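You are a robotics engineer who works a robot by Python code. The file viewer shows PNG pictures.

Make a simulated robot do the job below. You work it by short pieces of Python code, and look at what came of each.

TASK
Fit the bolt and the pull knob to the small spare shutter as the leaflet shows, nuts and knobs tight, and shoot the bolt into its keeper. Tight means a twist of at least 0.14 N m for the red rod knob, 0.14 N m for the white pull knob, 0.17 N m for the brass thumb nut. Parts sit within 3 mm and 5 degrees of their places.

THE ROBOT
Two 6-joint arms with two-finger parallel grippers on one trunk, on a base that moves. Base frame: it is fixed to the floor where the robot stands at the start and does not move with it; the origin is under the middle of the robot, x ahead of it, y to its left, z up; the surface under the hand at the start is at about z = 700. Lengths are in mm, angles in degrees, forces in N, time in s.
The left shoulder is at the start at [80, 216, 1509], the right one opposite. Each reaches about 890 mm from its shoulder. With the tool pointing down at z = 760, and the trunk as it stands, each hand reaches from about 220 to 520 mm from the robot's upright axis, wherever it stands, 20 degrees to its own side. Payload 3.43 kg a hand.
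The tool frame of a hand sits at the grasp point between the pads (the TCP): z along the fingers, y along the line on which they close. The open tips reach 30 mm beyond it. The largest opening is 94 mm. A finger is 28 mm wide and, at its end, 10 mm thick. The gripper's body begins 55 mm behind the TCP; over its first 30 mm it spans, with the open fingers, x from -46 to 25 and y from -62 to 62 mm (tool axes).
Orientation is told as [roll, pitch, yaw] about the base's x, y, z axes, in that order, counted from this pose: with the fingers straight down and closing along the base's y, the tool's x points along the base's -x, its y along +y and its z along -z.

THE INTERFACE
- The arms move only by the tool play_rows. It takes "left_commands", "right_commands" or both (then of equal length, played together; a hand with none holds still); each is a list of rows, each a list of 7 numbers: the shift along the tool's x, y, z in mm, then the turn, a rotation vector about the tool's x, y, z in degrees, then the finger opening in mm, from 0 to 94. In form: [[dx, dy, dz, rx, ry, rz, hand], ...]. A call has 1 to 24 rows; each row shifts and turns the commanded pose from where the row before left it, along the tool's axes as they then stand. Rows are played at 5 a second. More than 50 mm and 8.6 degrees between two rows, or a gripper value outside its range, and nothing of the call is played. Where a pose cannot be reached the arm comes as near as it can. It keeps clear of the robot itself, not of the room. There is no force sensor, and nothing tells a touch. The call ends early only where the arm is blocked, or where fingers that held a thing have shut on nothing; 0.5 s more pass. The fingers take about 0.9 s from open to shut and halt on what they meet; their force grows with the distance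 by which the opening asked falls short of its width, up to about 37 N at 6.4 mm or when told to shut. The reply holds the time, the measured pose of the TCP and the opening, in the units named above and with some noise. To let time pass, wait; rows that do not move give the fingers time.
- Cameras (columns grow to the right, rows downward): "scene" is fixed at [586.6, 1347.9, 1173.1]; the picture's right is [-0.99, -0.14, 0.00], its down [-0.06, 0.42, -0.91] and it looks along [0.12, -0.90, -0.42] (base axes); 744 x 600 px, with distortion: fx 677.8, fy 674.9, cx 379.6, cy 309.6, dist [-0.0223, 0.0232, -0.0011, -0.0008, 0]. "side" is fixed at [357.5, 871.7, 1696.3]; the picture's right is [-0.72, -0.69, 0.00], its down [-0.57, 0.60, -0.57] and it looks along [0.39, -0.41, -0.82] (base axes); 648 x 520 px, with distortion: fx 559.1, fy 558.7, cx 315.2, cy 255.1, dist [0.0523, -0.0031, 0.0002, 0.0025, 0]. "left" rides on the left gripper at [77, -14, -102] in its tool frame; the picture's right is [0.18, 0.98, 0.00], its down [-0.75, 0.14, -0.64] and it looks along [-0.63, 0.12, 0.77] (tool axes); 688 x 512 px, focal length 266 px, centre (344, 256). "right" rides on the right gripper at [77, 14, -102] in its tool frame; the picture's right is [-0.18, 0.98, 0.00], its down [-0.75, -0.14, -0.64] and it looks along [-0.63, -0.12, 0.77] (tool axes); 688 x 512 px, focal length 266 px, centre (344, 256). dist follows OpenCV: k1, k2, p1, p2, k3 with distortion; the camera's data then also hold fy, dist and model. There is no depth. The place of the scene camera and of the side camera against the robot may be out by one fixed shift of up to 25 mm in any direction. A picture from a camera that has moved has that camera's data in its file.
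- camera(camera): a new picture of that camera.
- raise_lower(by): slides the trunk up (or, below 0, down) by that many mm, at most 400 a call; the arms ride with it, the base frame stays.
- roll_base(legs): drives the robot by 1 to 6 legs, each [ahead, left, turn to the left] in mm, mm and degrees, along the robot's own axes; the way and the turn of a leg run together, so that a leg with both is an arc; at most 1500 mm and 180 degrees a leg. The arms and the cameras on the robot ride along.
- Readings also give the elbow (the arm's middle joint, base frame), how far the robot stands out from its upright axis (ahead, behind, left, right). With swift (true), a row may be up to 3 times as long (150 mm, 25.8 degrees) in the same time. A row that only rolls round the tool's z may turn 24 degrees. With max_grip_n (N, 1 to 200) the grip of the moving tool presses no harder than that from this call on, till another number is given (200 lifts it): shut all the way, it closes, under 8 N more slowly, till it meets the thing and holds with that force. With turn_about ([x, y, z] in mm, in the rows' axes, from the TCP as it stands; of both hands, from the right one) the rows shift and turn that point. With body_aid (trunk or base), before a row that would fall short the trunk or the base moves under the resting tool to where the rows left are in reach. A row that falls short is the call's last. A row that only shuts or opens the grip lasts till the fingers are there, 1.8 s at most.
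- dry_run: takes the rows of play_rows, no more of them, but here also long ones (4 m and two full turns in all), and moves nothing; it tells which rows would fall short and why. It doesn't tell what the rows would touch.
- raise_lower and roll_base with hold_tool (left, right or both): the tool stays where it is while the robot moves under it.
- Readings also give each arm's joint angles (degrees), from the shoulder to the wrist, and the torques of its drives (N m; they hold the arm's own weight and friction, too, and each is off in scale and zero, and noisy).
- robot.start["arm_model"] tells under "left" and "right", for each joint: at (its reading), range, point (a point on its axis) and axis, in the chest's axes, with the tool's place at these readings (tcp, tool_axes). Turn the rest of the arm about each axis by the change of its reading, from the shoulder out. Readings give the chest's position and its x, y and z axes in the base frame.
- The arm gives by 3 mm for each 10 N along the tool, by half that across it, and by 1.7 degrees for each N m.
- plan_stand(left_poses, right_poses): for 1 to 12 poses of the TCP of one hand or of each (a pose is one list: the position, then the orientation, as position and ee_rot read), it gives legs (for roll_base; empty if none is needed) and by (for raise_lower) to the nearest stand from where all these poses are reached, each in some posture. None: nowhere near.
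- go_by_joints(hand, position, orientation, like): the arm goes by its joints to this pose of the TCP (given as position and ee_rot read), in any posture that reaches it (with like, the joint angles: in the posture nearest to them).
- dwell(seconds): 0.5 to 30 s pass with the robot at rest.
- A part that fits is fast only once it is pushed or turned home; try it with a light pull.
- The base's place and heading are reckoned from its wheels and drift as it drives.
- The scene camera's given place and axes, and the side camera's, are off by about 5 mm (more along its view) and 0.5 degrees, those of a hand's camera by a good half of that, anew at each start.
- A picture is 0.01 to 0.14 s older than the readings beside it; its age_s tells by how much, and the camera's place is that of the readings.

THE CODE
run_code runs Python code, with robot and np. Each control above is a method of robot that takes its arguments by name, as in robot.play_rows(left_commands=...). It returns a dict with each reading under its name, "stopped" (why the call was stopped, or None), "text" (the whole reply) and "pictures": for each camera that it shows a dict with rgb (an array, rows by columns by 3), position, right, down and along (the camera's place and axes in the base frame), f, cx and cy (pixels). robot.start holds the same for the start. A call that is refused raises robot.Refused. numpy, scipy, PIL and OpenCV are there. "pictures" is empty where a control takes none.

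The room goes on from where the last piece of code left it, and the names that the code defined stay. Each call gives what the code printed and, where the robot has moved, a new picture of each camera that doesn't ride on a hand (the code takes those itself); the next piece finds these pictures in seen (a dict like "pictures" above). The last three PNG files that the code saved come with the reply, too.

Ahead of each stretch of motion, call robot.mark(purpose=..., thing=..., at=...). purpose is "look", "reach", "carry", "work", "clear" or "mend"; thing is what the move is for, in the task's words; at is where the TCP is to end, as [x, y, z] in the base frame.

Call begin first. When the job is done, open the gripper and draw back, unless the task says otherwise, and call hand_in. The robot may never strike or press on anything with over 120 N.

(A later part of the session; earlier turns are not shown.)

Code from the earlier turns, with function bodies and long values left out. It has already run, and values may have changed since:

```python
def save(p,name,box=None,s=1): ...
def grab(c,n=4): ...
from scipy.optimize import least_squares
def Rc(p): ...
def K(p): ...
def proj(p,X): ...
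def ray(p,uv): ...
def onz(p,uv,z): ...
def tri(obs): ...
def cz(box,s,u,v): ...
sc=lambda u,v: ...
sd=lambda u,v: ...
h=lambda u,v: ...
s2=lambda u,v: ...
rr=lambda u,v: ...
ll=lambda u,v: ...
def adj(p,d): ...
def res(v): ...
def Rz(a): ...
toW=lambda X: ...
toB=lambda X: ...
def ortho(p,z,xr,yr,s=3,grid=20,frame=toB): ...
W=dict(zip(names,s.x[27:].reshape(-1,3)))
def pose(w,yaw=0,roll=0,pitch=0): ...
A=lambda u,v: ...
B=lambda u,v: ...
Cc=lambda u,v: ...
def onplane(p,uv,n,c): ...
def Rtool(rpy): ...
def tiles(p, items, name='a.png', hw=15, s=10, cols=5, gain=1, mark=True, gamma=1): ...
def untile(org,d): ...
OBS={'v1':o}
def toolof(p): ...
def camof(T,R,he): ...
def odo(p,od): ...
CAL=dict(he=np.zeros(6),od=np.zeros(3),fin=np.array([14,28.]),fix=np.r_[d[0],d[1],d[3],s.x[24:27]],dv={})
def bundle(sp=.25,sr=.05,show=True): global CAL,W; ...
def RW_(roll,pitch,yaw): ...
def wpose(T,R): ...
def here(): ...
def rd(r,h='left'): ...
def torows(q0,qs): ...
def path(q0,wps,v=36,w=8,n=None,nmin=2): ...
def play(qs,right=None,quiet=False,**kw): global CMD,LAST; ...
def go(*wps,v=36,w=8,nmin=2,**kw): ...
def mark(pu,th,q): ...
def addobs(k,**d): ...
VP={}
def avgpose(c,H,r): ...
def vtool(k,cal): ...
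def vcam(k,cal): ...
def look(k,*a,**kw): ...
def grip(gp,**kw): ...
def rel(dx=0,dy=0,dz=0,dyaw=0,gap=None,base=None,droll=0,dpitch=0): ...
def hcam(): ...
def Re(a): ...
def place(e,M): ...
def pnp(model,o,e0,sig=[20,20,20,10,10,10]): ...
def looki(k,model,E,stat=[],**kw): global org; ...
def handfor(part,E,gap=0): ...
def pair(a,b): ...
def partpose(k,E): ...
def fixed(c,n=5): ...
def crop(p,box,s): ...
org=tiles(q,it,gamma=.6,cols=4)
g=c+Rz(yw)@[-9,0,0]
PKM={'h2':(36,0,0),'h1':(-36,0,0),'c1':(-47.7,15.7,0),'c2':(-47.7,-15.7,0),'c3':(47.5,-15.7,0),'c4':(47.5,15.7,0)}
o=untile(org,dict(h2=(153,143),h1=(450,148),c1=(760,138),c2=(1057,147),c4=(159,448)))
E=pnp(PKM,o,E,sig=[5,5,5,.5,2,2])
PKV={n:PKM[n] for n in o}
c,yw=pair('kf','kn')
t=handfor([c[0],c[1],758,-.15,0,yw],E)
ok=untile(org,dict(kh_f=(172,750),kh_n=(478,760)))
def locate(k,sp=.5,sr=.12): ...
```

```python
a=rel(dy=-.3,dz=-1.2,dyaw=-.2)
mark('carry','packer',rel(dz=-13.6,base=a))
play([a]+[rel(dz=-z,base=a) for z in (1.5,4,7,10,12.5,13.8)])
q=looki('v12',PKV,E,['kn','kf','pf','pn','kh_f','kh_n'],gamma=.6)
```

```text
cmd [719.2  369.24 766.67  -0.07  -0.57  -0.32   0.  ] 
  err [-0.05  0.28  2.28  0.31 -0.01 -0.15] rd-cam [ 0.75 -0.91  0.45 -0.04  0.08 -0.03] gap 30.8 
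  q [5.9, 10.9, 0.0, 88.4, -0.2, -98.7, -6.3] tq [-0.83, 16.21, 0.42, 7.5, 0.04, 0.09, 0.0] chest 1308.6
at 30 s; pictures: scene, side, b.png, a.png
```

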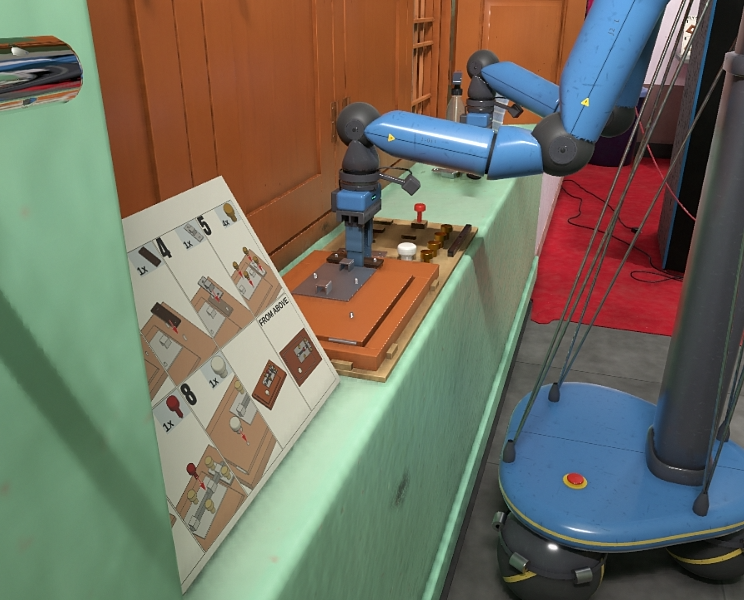

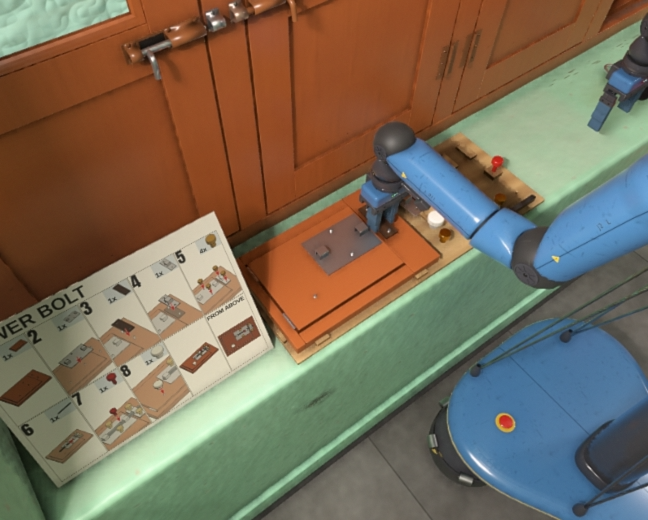

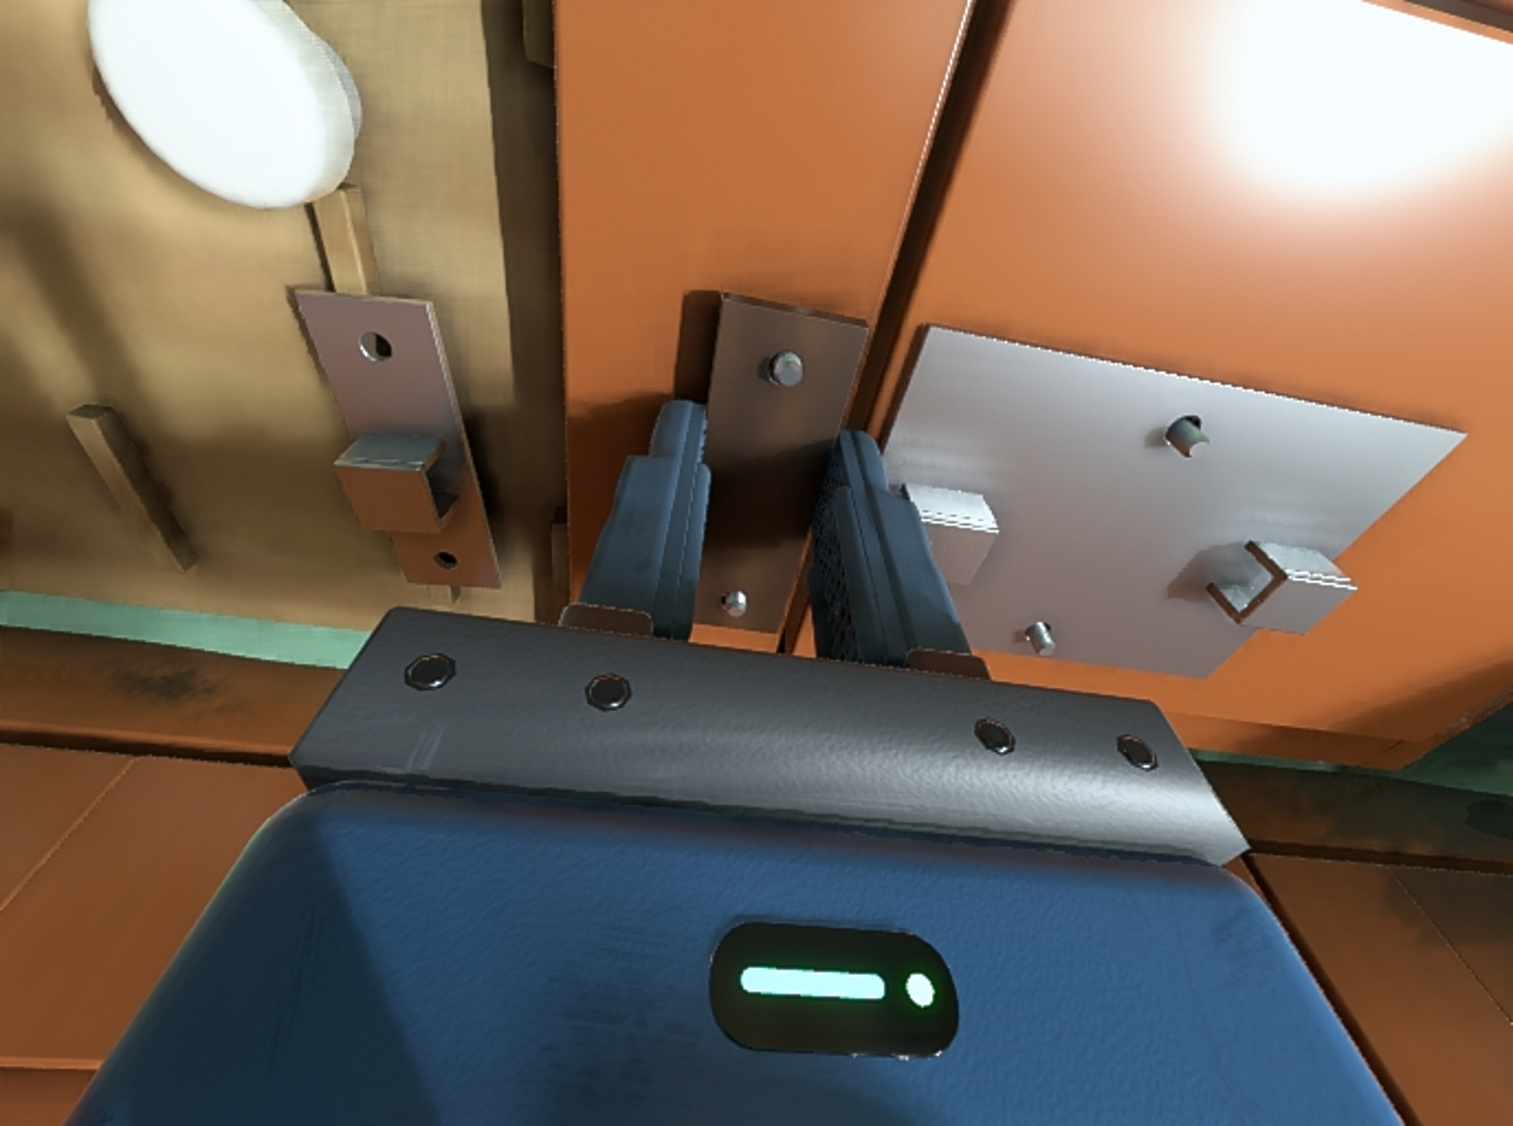

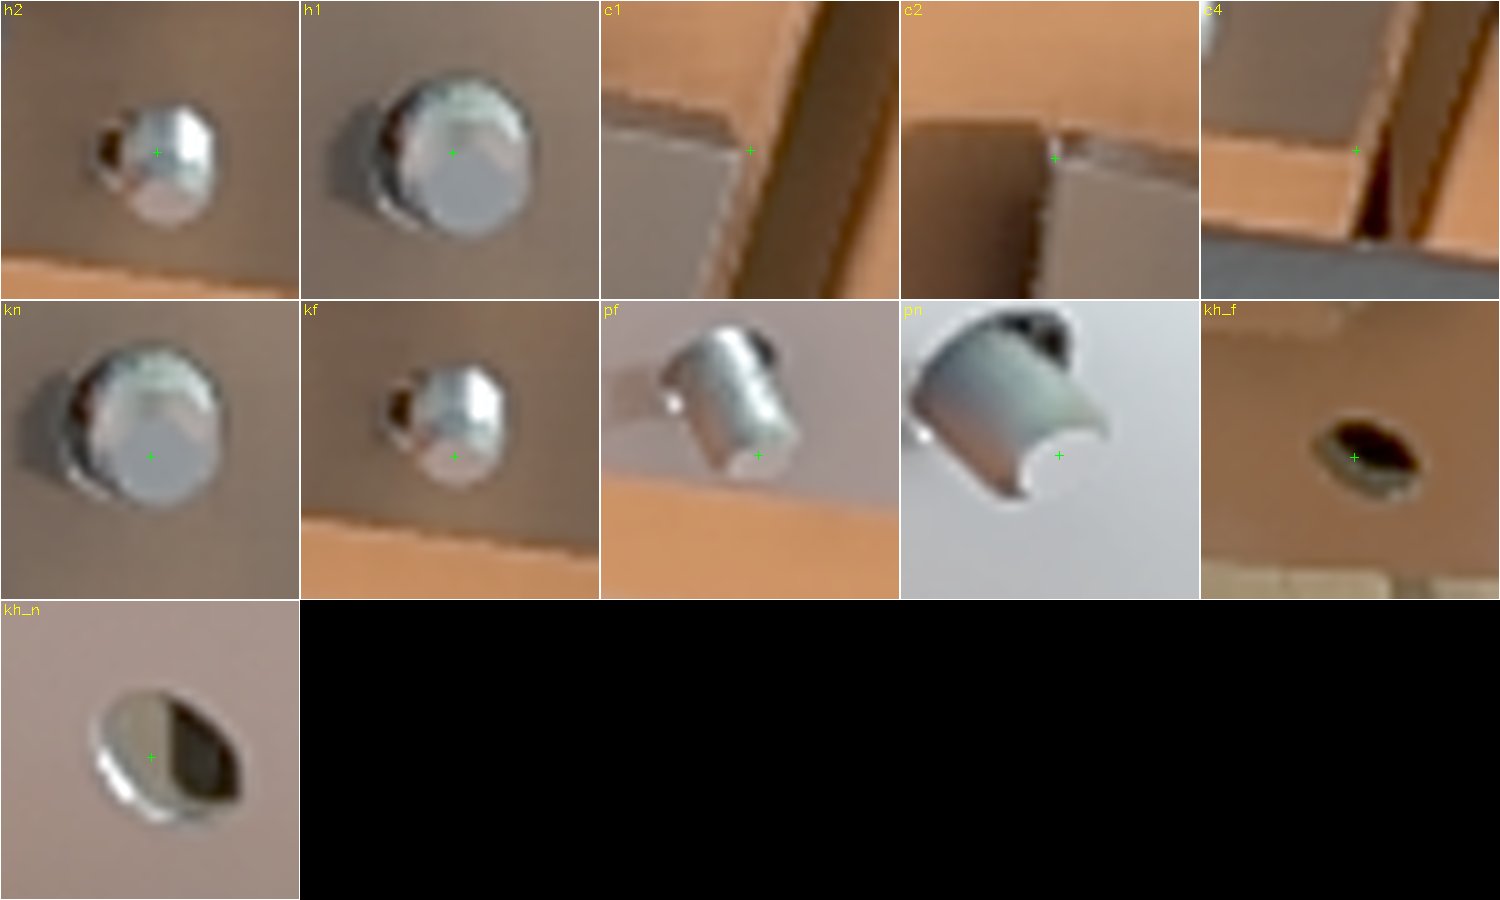

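```python
addobs('v12',kn=(157,461),kf=(456,465),pf=(757,463),pn=(1062,465),kh_f=(1367,460),kh_n=(166,757))
OBS['v11'].update(ok)
bundle(sp=.6,sr=.12,show=['kn','kf','pn','pf','w','kh_f','kh_n','fr_fr','lf_nr']);print()
locate('v12');print(partpose('v12',E))
c,yw=pair('kh_f','kh_n');print(c,yw)
mark('clear','packer',rel(dz=28))
play([rel(gap=35,dy=-.3)]*3,quiet=True)
mark('reach','keeper',[c[0],c[1],750])
go(rel(dz=22,gap=36),[c[0]-6,c[1]+22,792,0,0,yw-1,38],[c[0],c[1],775,-.15,0,yw,38],v=22)
KM={'kh_f':(36,0,0),'kh_n':(-36,0,0),'k1':(-47.8,-15.8,0),'k2':(47.8,-15.8,0),'k3':(-47.8,15.8,0),'k4':(47.8,15.8,0)}
for n in ['k3','k4']: W[n]=toB(place(np.r_[c,0,0,yw],KM[n]))
q=look('v13',list(KM)+['kn','kf','pn','pf','fr_fr','lf_nr'])
```

```text
v1 rms 0.38 dv [-0.17 -0.2   0.08  0.01  0.05  0.1 ] {'pl_fr': array([ 1. , -0.1]), 'gr_fl': array([-1.6,  0.1])}
left rms 0.30 dv [-0.06  0.03 -0.02  0.09  0.01 -0.08] {}
v2 rms 0.20 dv [-0.41  0.14 -0.11 -0.01 -0.06 -0.13] {}
v3 rms 0.22 dv [ 0.   -0.89  0.15  0.09 -0.03 -0.01] {}
v5 rms 0.33 dv [-0.32  0.09  0.24  0.06 -0.02 -0.02] {}
v6 rms 0.17 dv [-0.02 -0.08 -0.71  0.07  0.03  0.09] {}
v7 rms 0.24 dv [ 0.47  0.22  0.01 -0.01 -0.    0.01] {}
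v8 rms 0.50 dv [ 0.84  0.85 -0.02  0.03  0.07 -0.29] {'rodh': array([0.1, 1.4]), 'tray_nr': array([-1.3, -1.1])}
v9 rms 0.26 dv [ 0.13  0.2  -0.02  0.04 -0.   -0.03] {'c1': array([-1.1,  0.1])}
v10 rms 0.10 dv [ 0.27  0.09  0.03 -0.01 -0.01  0.05] {}
v11 rms 0.21 dv [-0.26 -0.17  0.21 -0.12  0.02 -0.02] {}
v12 rms 0.19 dv [-0.25 -0.27 -0.03 -0.03  0.02  0.06] {}
fin [-0.    0.43] fin [-0.11  1.83] fin [ 0.37 -0.1 ] fin [-0.11  0.03] fin [1.09 0.41] fin [-0.09 -0.37] fin [-0.77 -0.35] fin [1.45 0.49] fin [-0.5  -0.45] fin [-0.77 -0.25] 
cost 114.66552613543078 584 he [-2.33 -0.69 -0.98  0.12  0.12  0.06] +- [0.33 0.28 1.73 0.08 0.09 0.09] od [ 2.27 -1.4  -0.23] fin [13.69 27.68]
kn [691.8  369.49 749.1 ]; kf [763.73 369.43 749.11]; pn [692.19 467.46 748.74]; pf [764.16 467.38 748.71]; w [656.89 587.65 745.36]; kh_f [786.78 273.06 719.49]; kh_n [715.05 266.92 719.46]; fr_fr [826.9  317.76 731.61]; lf_nr [616.17 393.98 737.23]; 
v12 pose-cmd [ 0.02 -0.42  1.64  0.16  0.04 -0.05] res px [-0.1  0.1  0.1 -0.4  0.2 -0.1  0.   0.  -0.3 -0.1 -0.   0.3]
[727.79 368.81 744.64   0.01   0.04  -0.28]
[750.91 269.99 719.48] 4.894622883572518
cmd [750.91 269.99 775.    -0.15   0.     4.89  38.  ] 
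  err [-0.2   0.48 -0.82  0.13 -0.14  0.06] rd-cam [-0.13 -0.08  1.52 -0.08  0.14 -0.05] gap 37.6 
  q [-6.7, 16.6, 0.0, 81.6, 0.1, -98.1, 11.7] tq [-0.52, 19.85, 0.44, 8.14, 0.11, 0.03, -0.05] chest 1308.5
at 33 s; pictures: scene, side, b.png, a.png
```

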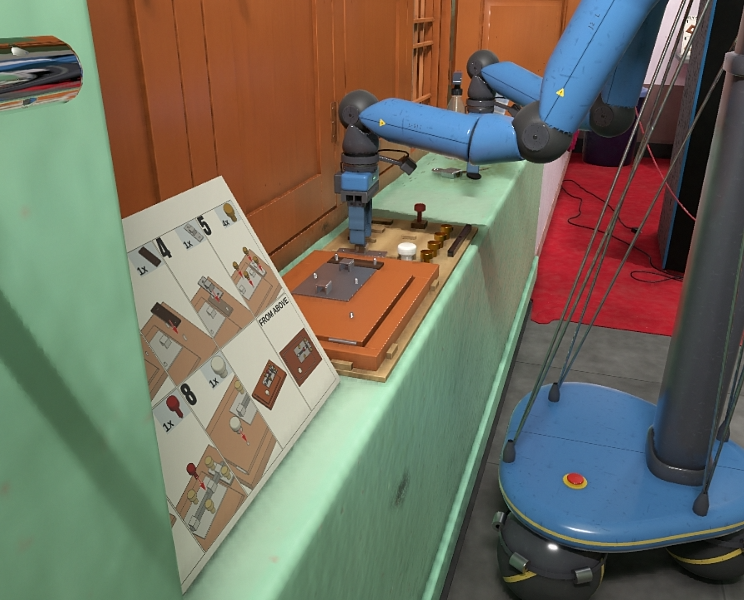

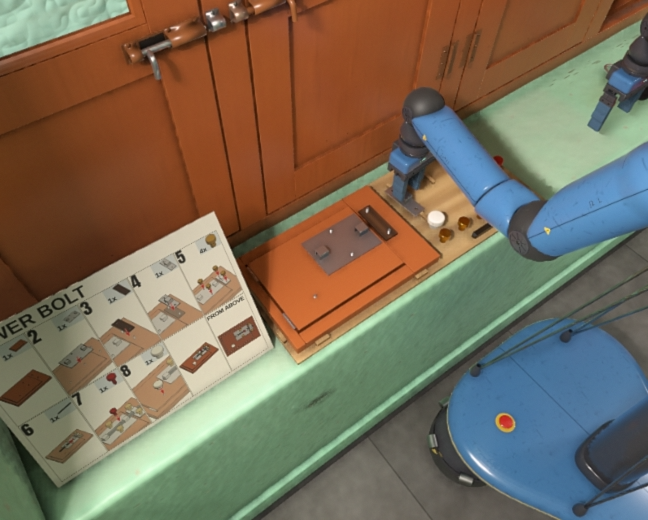

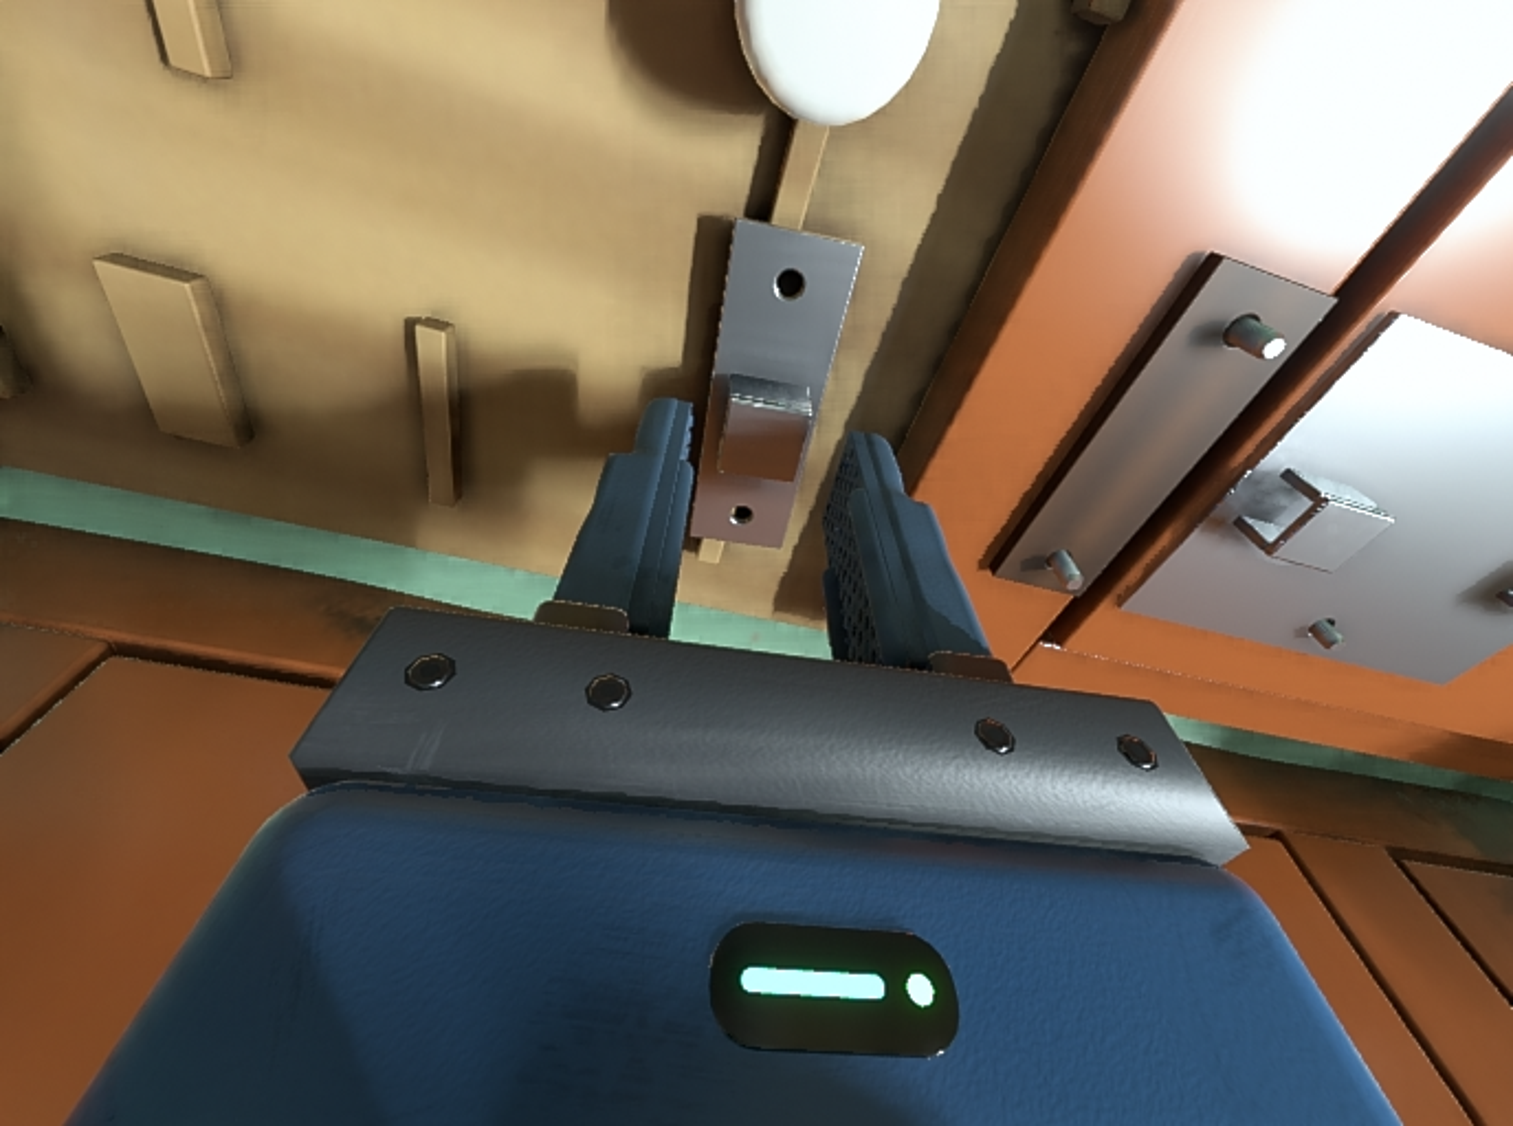

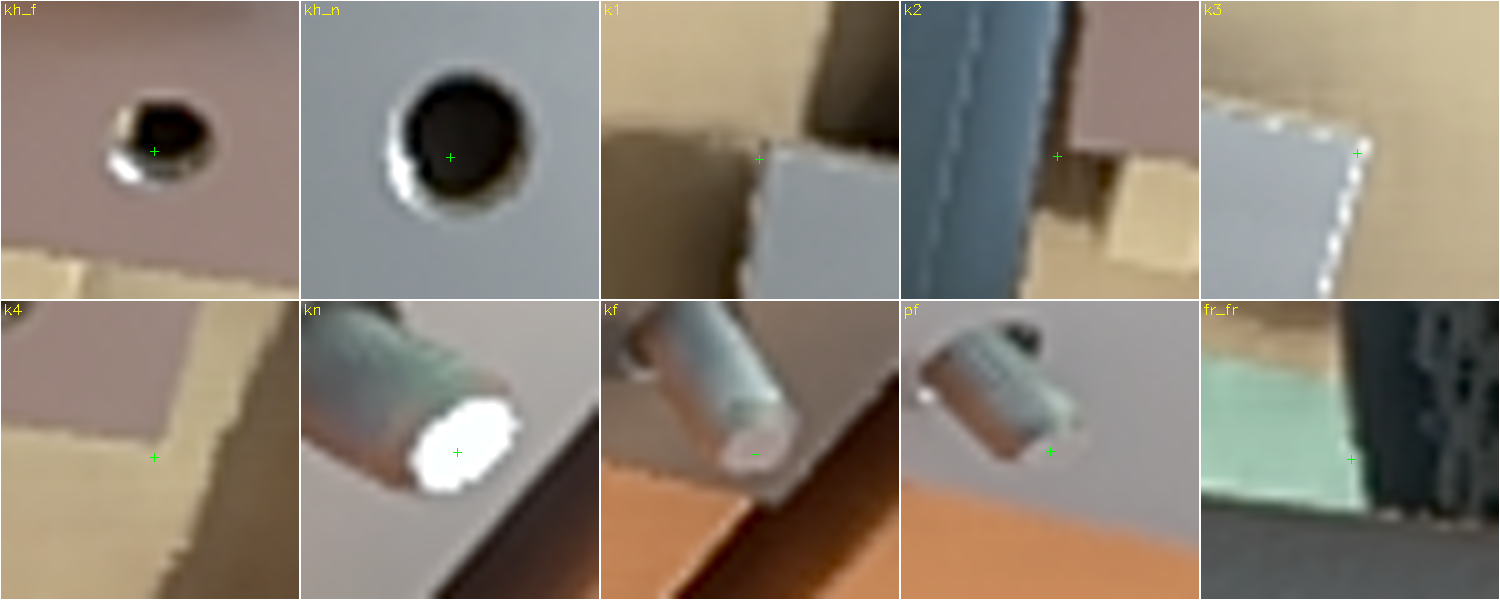

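```python
ok=untile(org,dict(k3=(1370,139),k4=(161,446)))
addobs('v13',kh_f=(160,143),kh_n=(459,144),k1=(768,145),k2=(1070,147),kn=(464,444),kf=(755,447),pf=(1051,445))
locate('v13');q=vcam('v13',CAL)
for uv in [(1221,259),(1338,299),(997,577),(1077,596)]: print(toW(onz(q,Cc(*uv),737.6)))
mark('reach','keeper',[c[0],c[1],750])
go([c[0],c[1],750,-.15,0,yw,36],v=10)
grip(0)
E=np.array([0,0,-31.5,0,0,0.])
q=looki('v14',KM,E,['kn','kf','pf'])
```

```text
v13 pose-cmd [ 0.33  0.04  0.39  0.04 -0.09  0.11] res px [-0.1 -0.1 -0.1  0.2  0.   0.2 -0.9  0.   0.  -0.1  0.3 -0.1  0.1 -0. ]
[680.54 353.53 737.6 ]
[680.24 385.12 737.6 ]
[775.57 354.66 737.6 ]
[775.85 384.03 737.6 ]
cmd [750.91 269.99 750.    -0.15   0.     4.89  36.  ] 
  err [-0.01 -0.92 -0.41  0.05  0.06 -0.03] rd-cam [-0.68  1.66  0.81 -0.   -0.06  0.03] gap 37.6 
  q [-6.8, 16.6, 0.0, 77.2, 0.1, -93.7, 11.7] tq [-0.46, 19.38, 0.42, 8.77, 0.03, 0.05, -0.02] chest 1308.5
cmd [750.91 269.99 750.    -0.15   0.     4.89   0.  ] 
  err [-0.62 -0.77 -1.33 -0.04 -0.01 -0.08] rd-cam [ 1.28 -0.38  2.43  0.09  0.01  0.08] gap 21.7 
  q [-6.8, 16.4, 0.0, 77.4, 0.1, -93.7, 11.8] tq [-0.47, 18.83, 0.44, 8.45, -0.01, 0.0, -0.02] chest 1308.5
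at 35 s; pictures: scene, side, b.png, a.png
```

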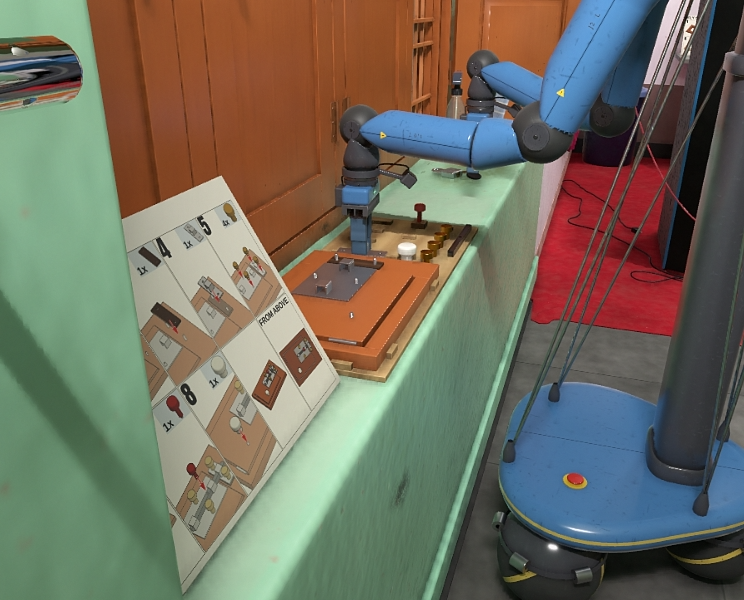

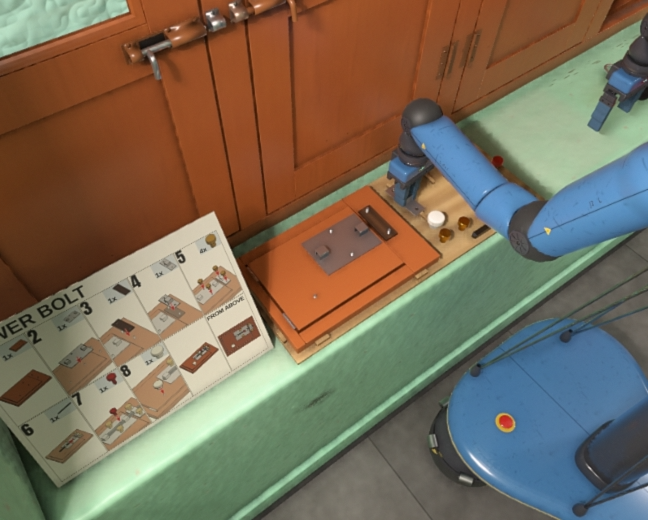

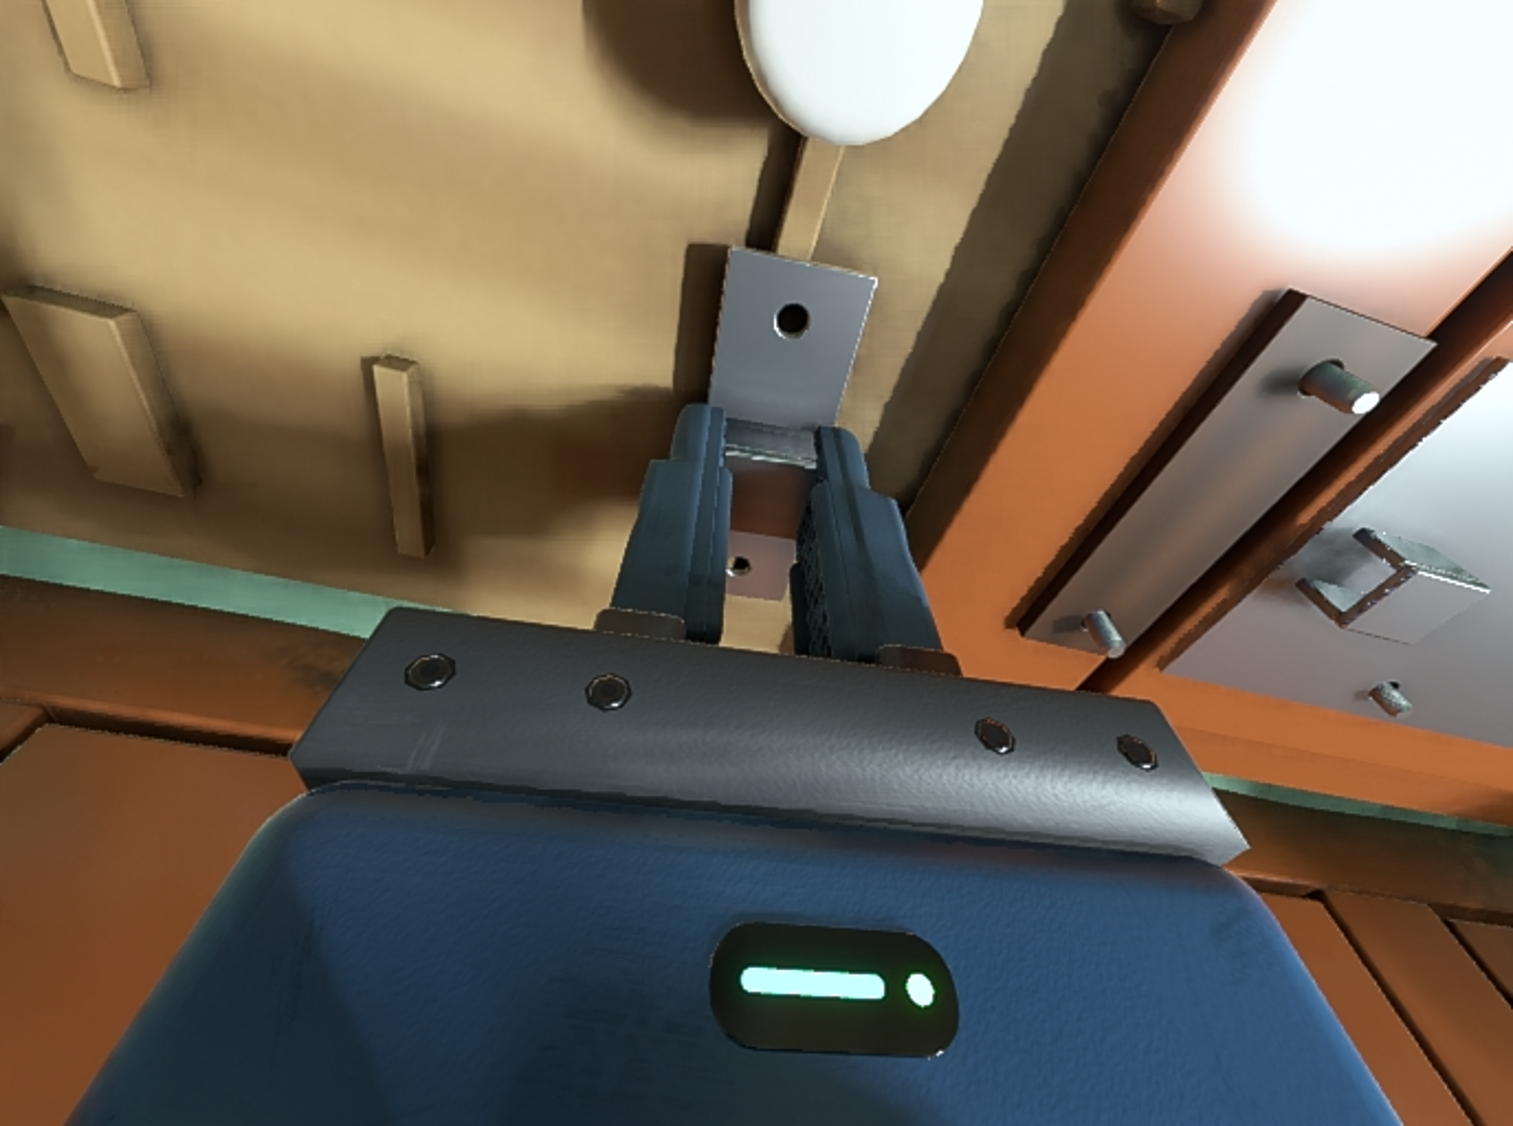

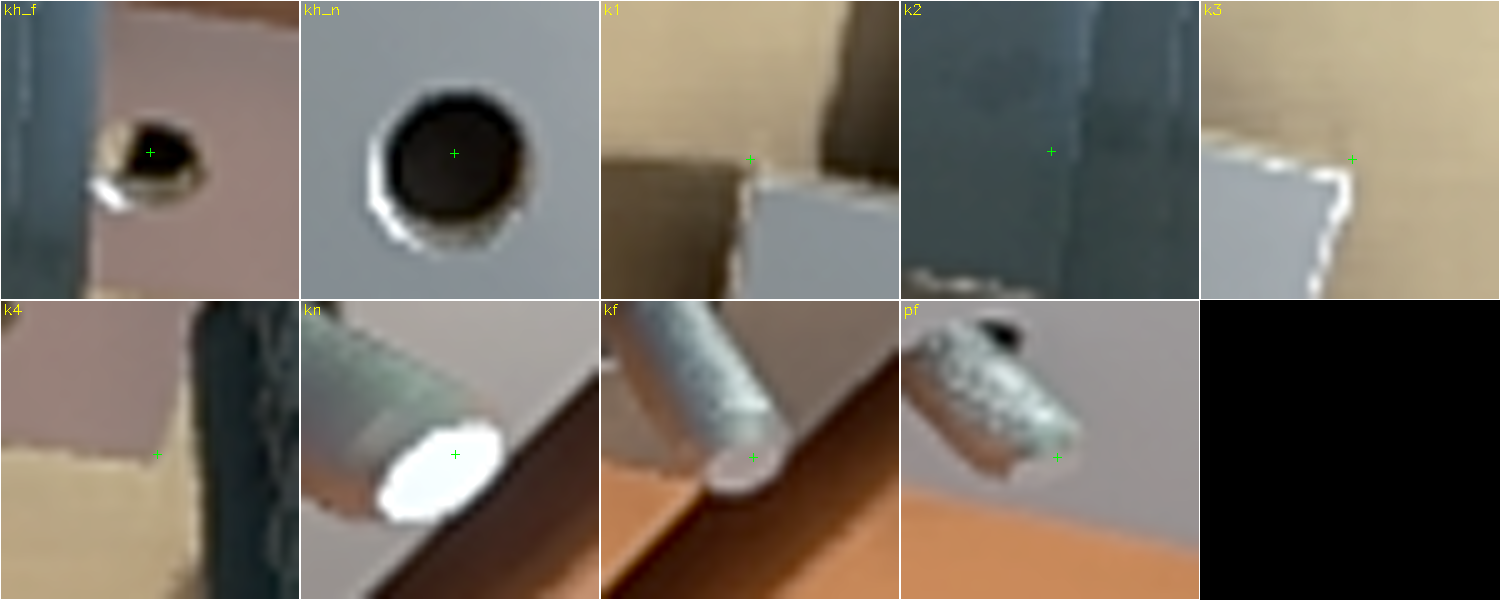

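```python
o=untile(org,dict(kh_f=(149,166),kh_n=(450,170),k1=(747,177),k3=(1353,174),k4=(153,466)))
E=pnp(KM,o,E,sig=[5,5,5,.5,2,2]);KV={n:KM[n] for n in o}
addobs('v14',kn=(440,473),kf=(741,469),pf=(1043,467))
c,yw=pair('kf','kn');t=handfor([c[0],c[1],755.2,-.15,0,yw-.1],E);print(t)
mark('carry','keeper',rel(dz=-14,base=t))
go(rel(dz=22),rel(dx=-3,dy=14,dz=42,dyaw=-1),rel(dx=3,dy=-14,dz=7,dyaw=1,base=t),t,v=22)
q=looki('v15',KV,E,['kn','kf','pf','pn','fr_fr'])
```

```text
in hand [  0.46  -0.05 -30.54  -0.06   0.2   -0.02] rms 0.13
[727.2  369.56 785.73  -0.09  -0.2   -0.13   0.  ]
cmd [727.2  369.56 785.73  -0.09  -0.2   -0.13   0.  ] 
  err [ 0.61 -0.42 -0.83 -0.28  0.05  0.18] rd-cam [-0.15  0.46  1.6   0.07  0.04 -0.06] gap 21.7 
  q [6.2, 12.6, 0.0, 89.2, 0.3, -101.7, -6.0] tq [-1.03, 18.68, 0.42, 8.81, -0.04, 0.0, 0.04] chest 1308.5
at 37 s; pictures: scene, side, b.png, a.png
```

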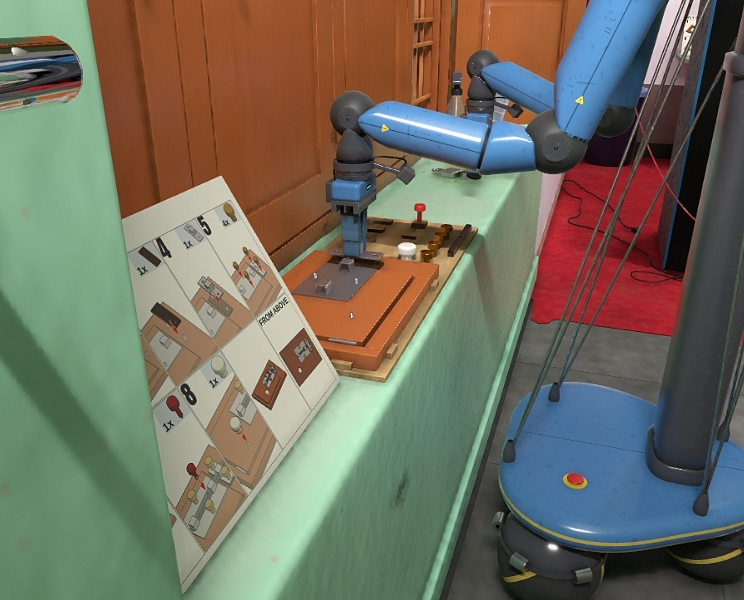

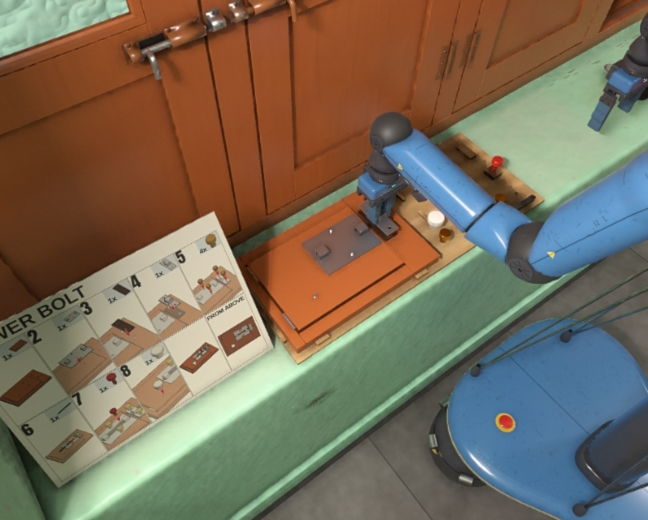

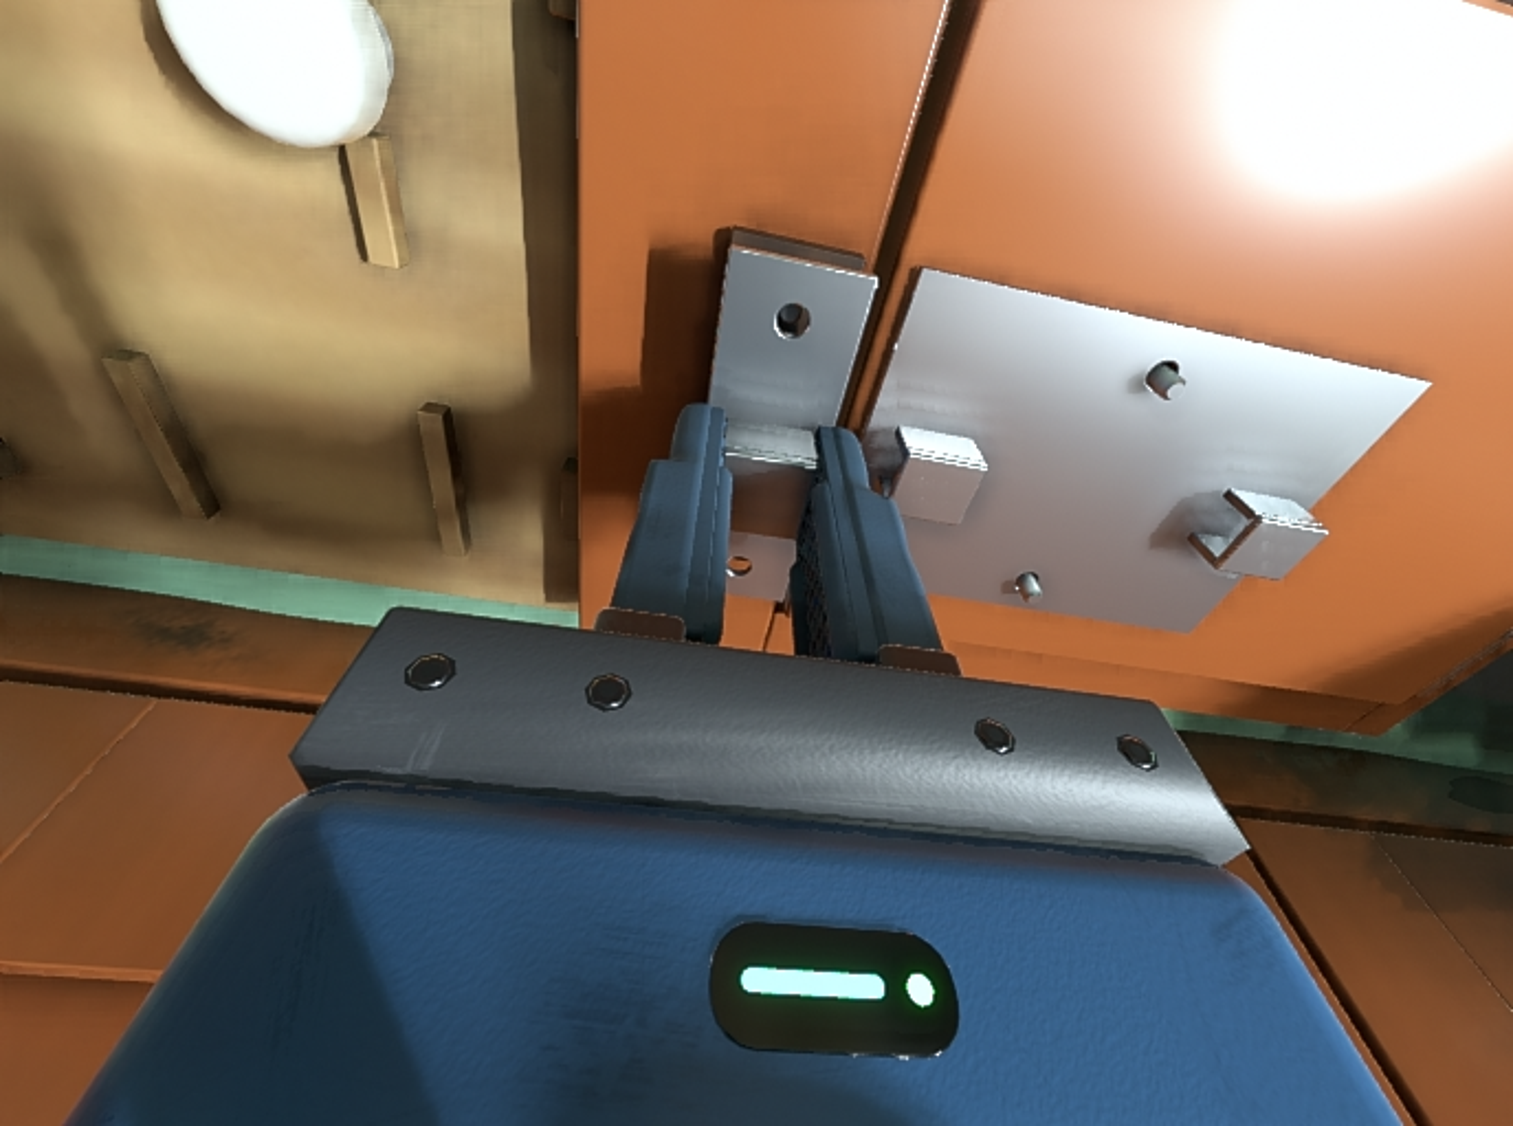

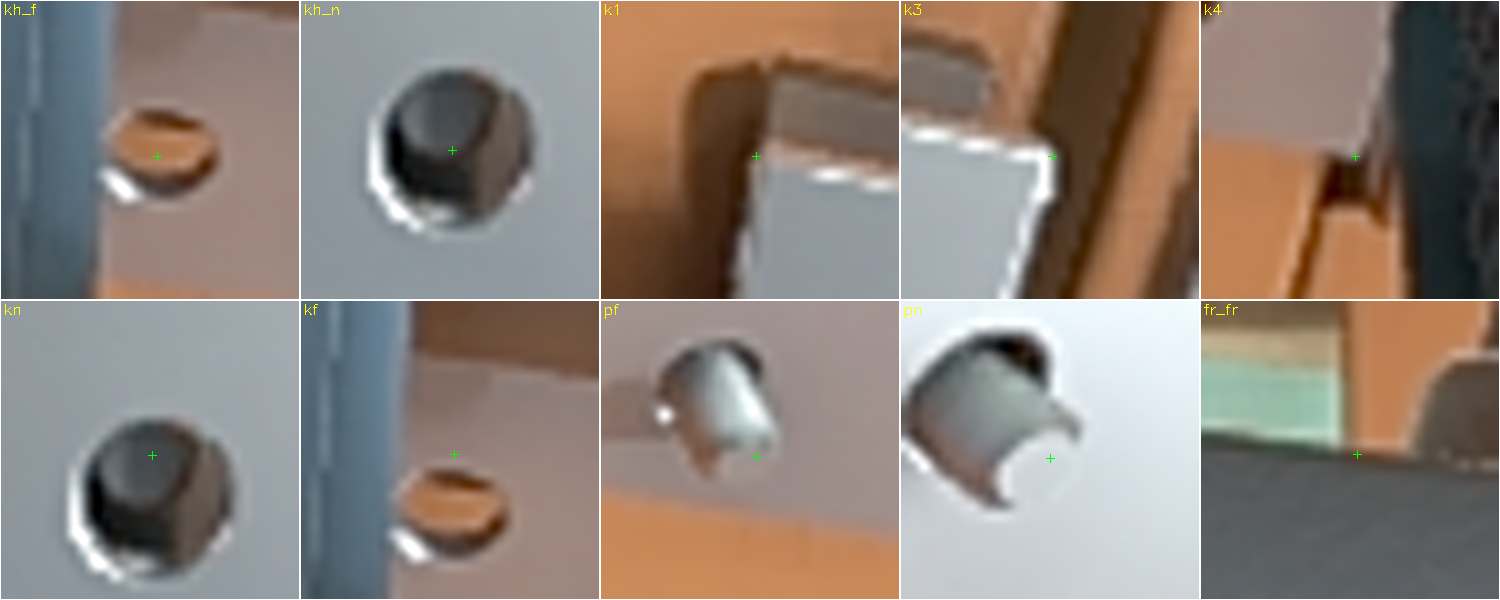

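```python
addobs('v15',kn=(143,463),pf=(745,464),pn=(1041,469))
locate('v15');pp=partpose('v15',E);print(pp,c,yw)
dx,dy,dw=c[0]-pp[0],c[1]-pp[1],yw-pp[5]
assert max(abs(dx),abs(dy))<1.5
a=rel(dx=dx*.8,dy=dy*.7,dz=-1.2,dyaw=dw*.6)
mark('carry','keeper',rel(dz=-14,base=a))
play([a]+[rel(dz=-z,base=a) for z in (1.5,4,7,10,12.5,14.2)])
q=looki('v16',KV,E,['kn','kf','pf','pn'])
```

```text
v15 pose-cmd [-0.07  0.29 -0.25 -0.18  0.05  0.18] res px [ 0.1  0.1  0.2 -0.1 -0.1 -0.1]
[727.67 369.65 754.95  -0.33   0.05   0.03] [727.76 369.46 749.1 ] -0.0470200216397689
cmd [727.27 369.42 770.33  -0.09  -0.2   -0.17   0.  ] 
  err [ 0.65 -0.04  1.24 -0.2   0.09  0.29] rd-cam [ 0.09  0.48  1.53 -0.01  0.11 -0.01] gap 21.7 
  q [6.2, 12.5, 0.0, 86.7, 0.3, -99.2, -6.0] tq [-0.65, 17.11, 0.37, 7.47, -0.04, 0.15, -0.01] chest 1308.6
at 39 s; pictures: scene, side, b.png, a.png
```

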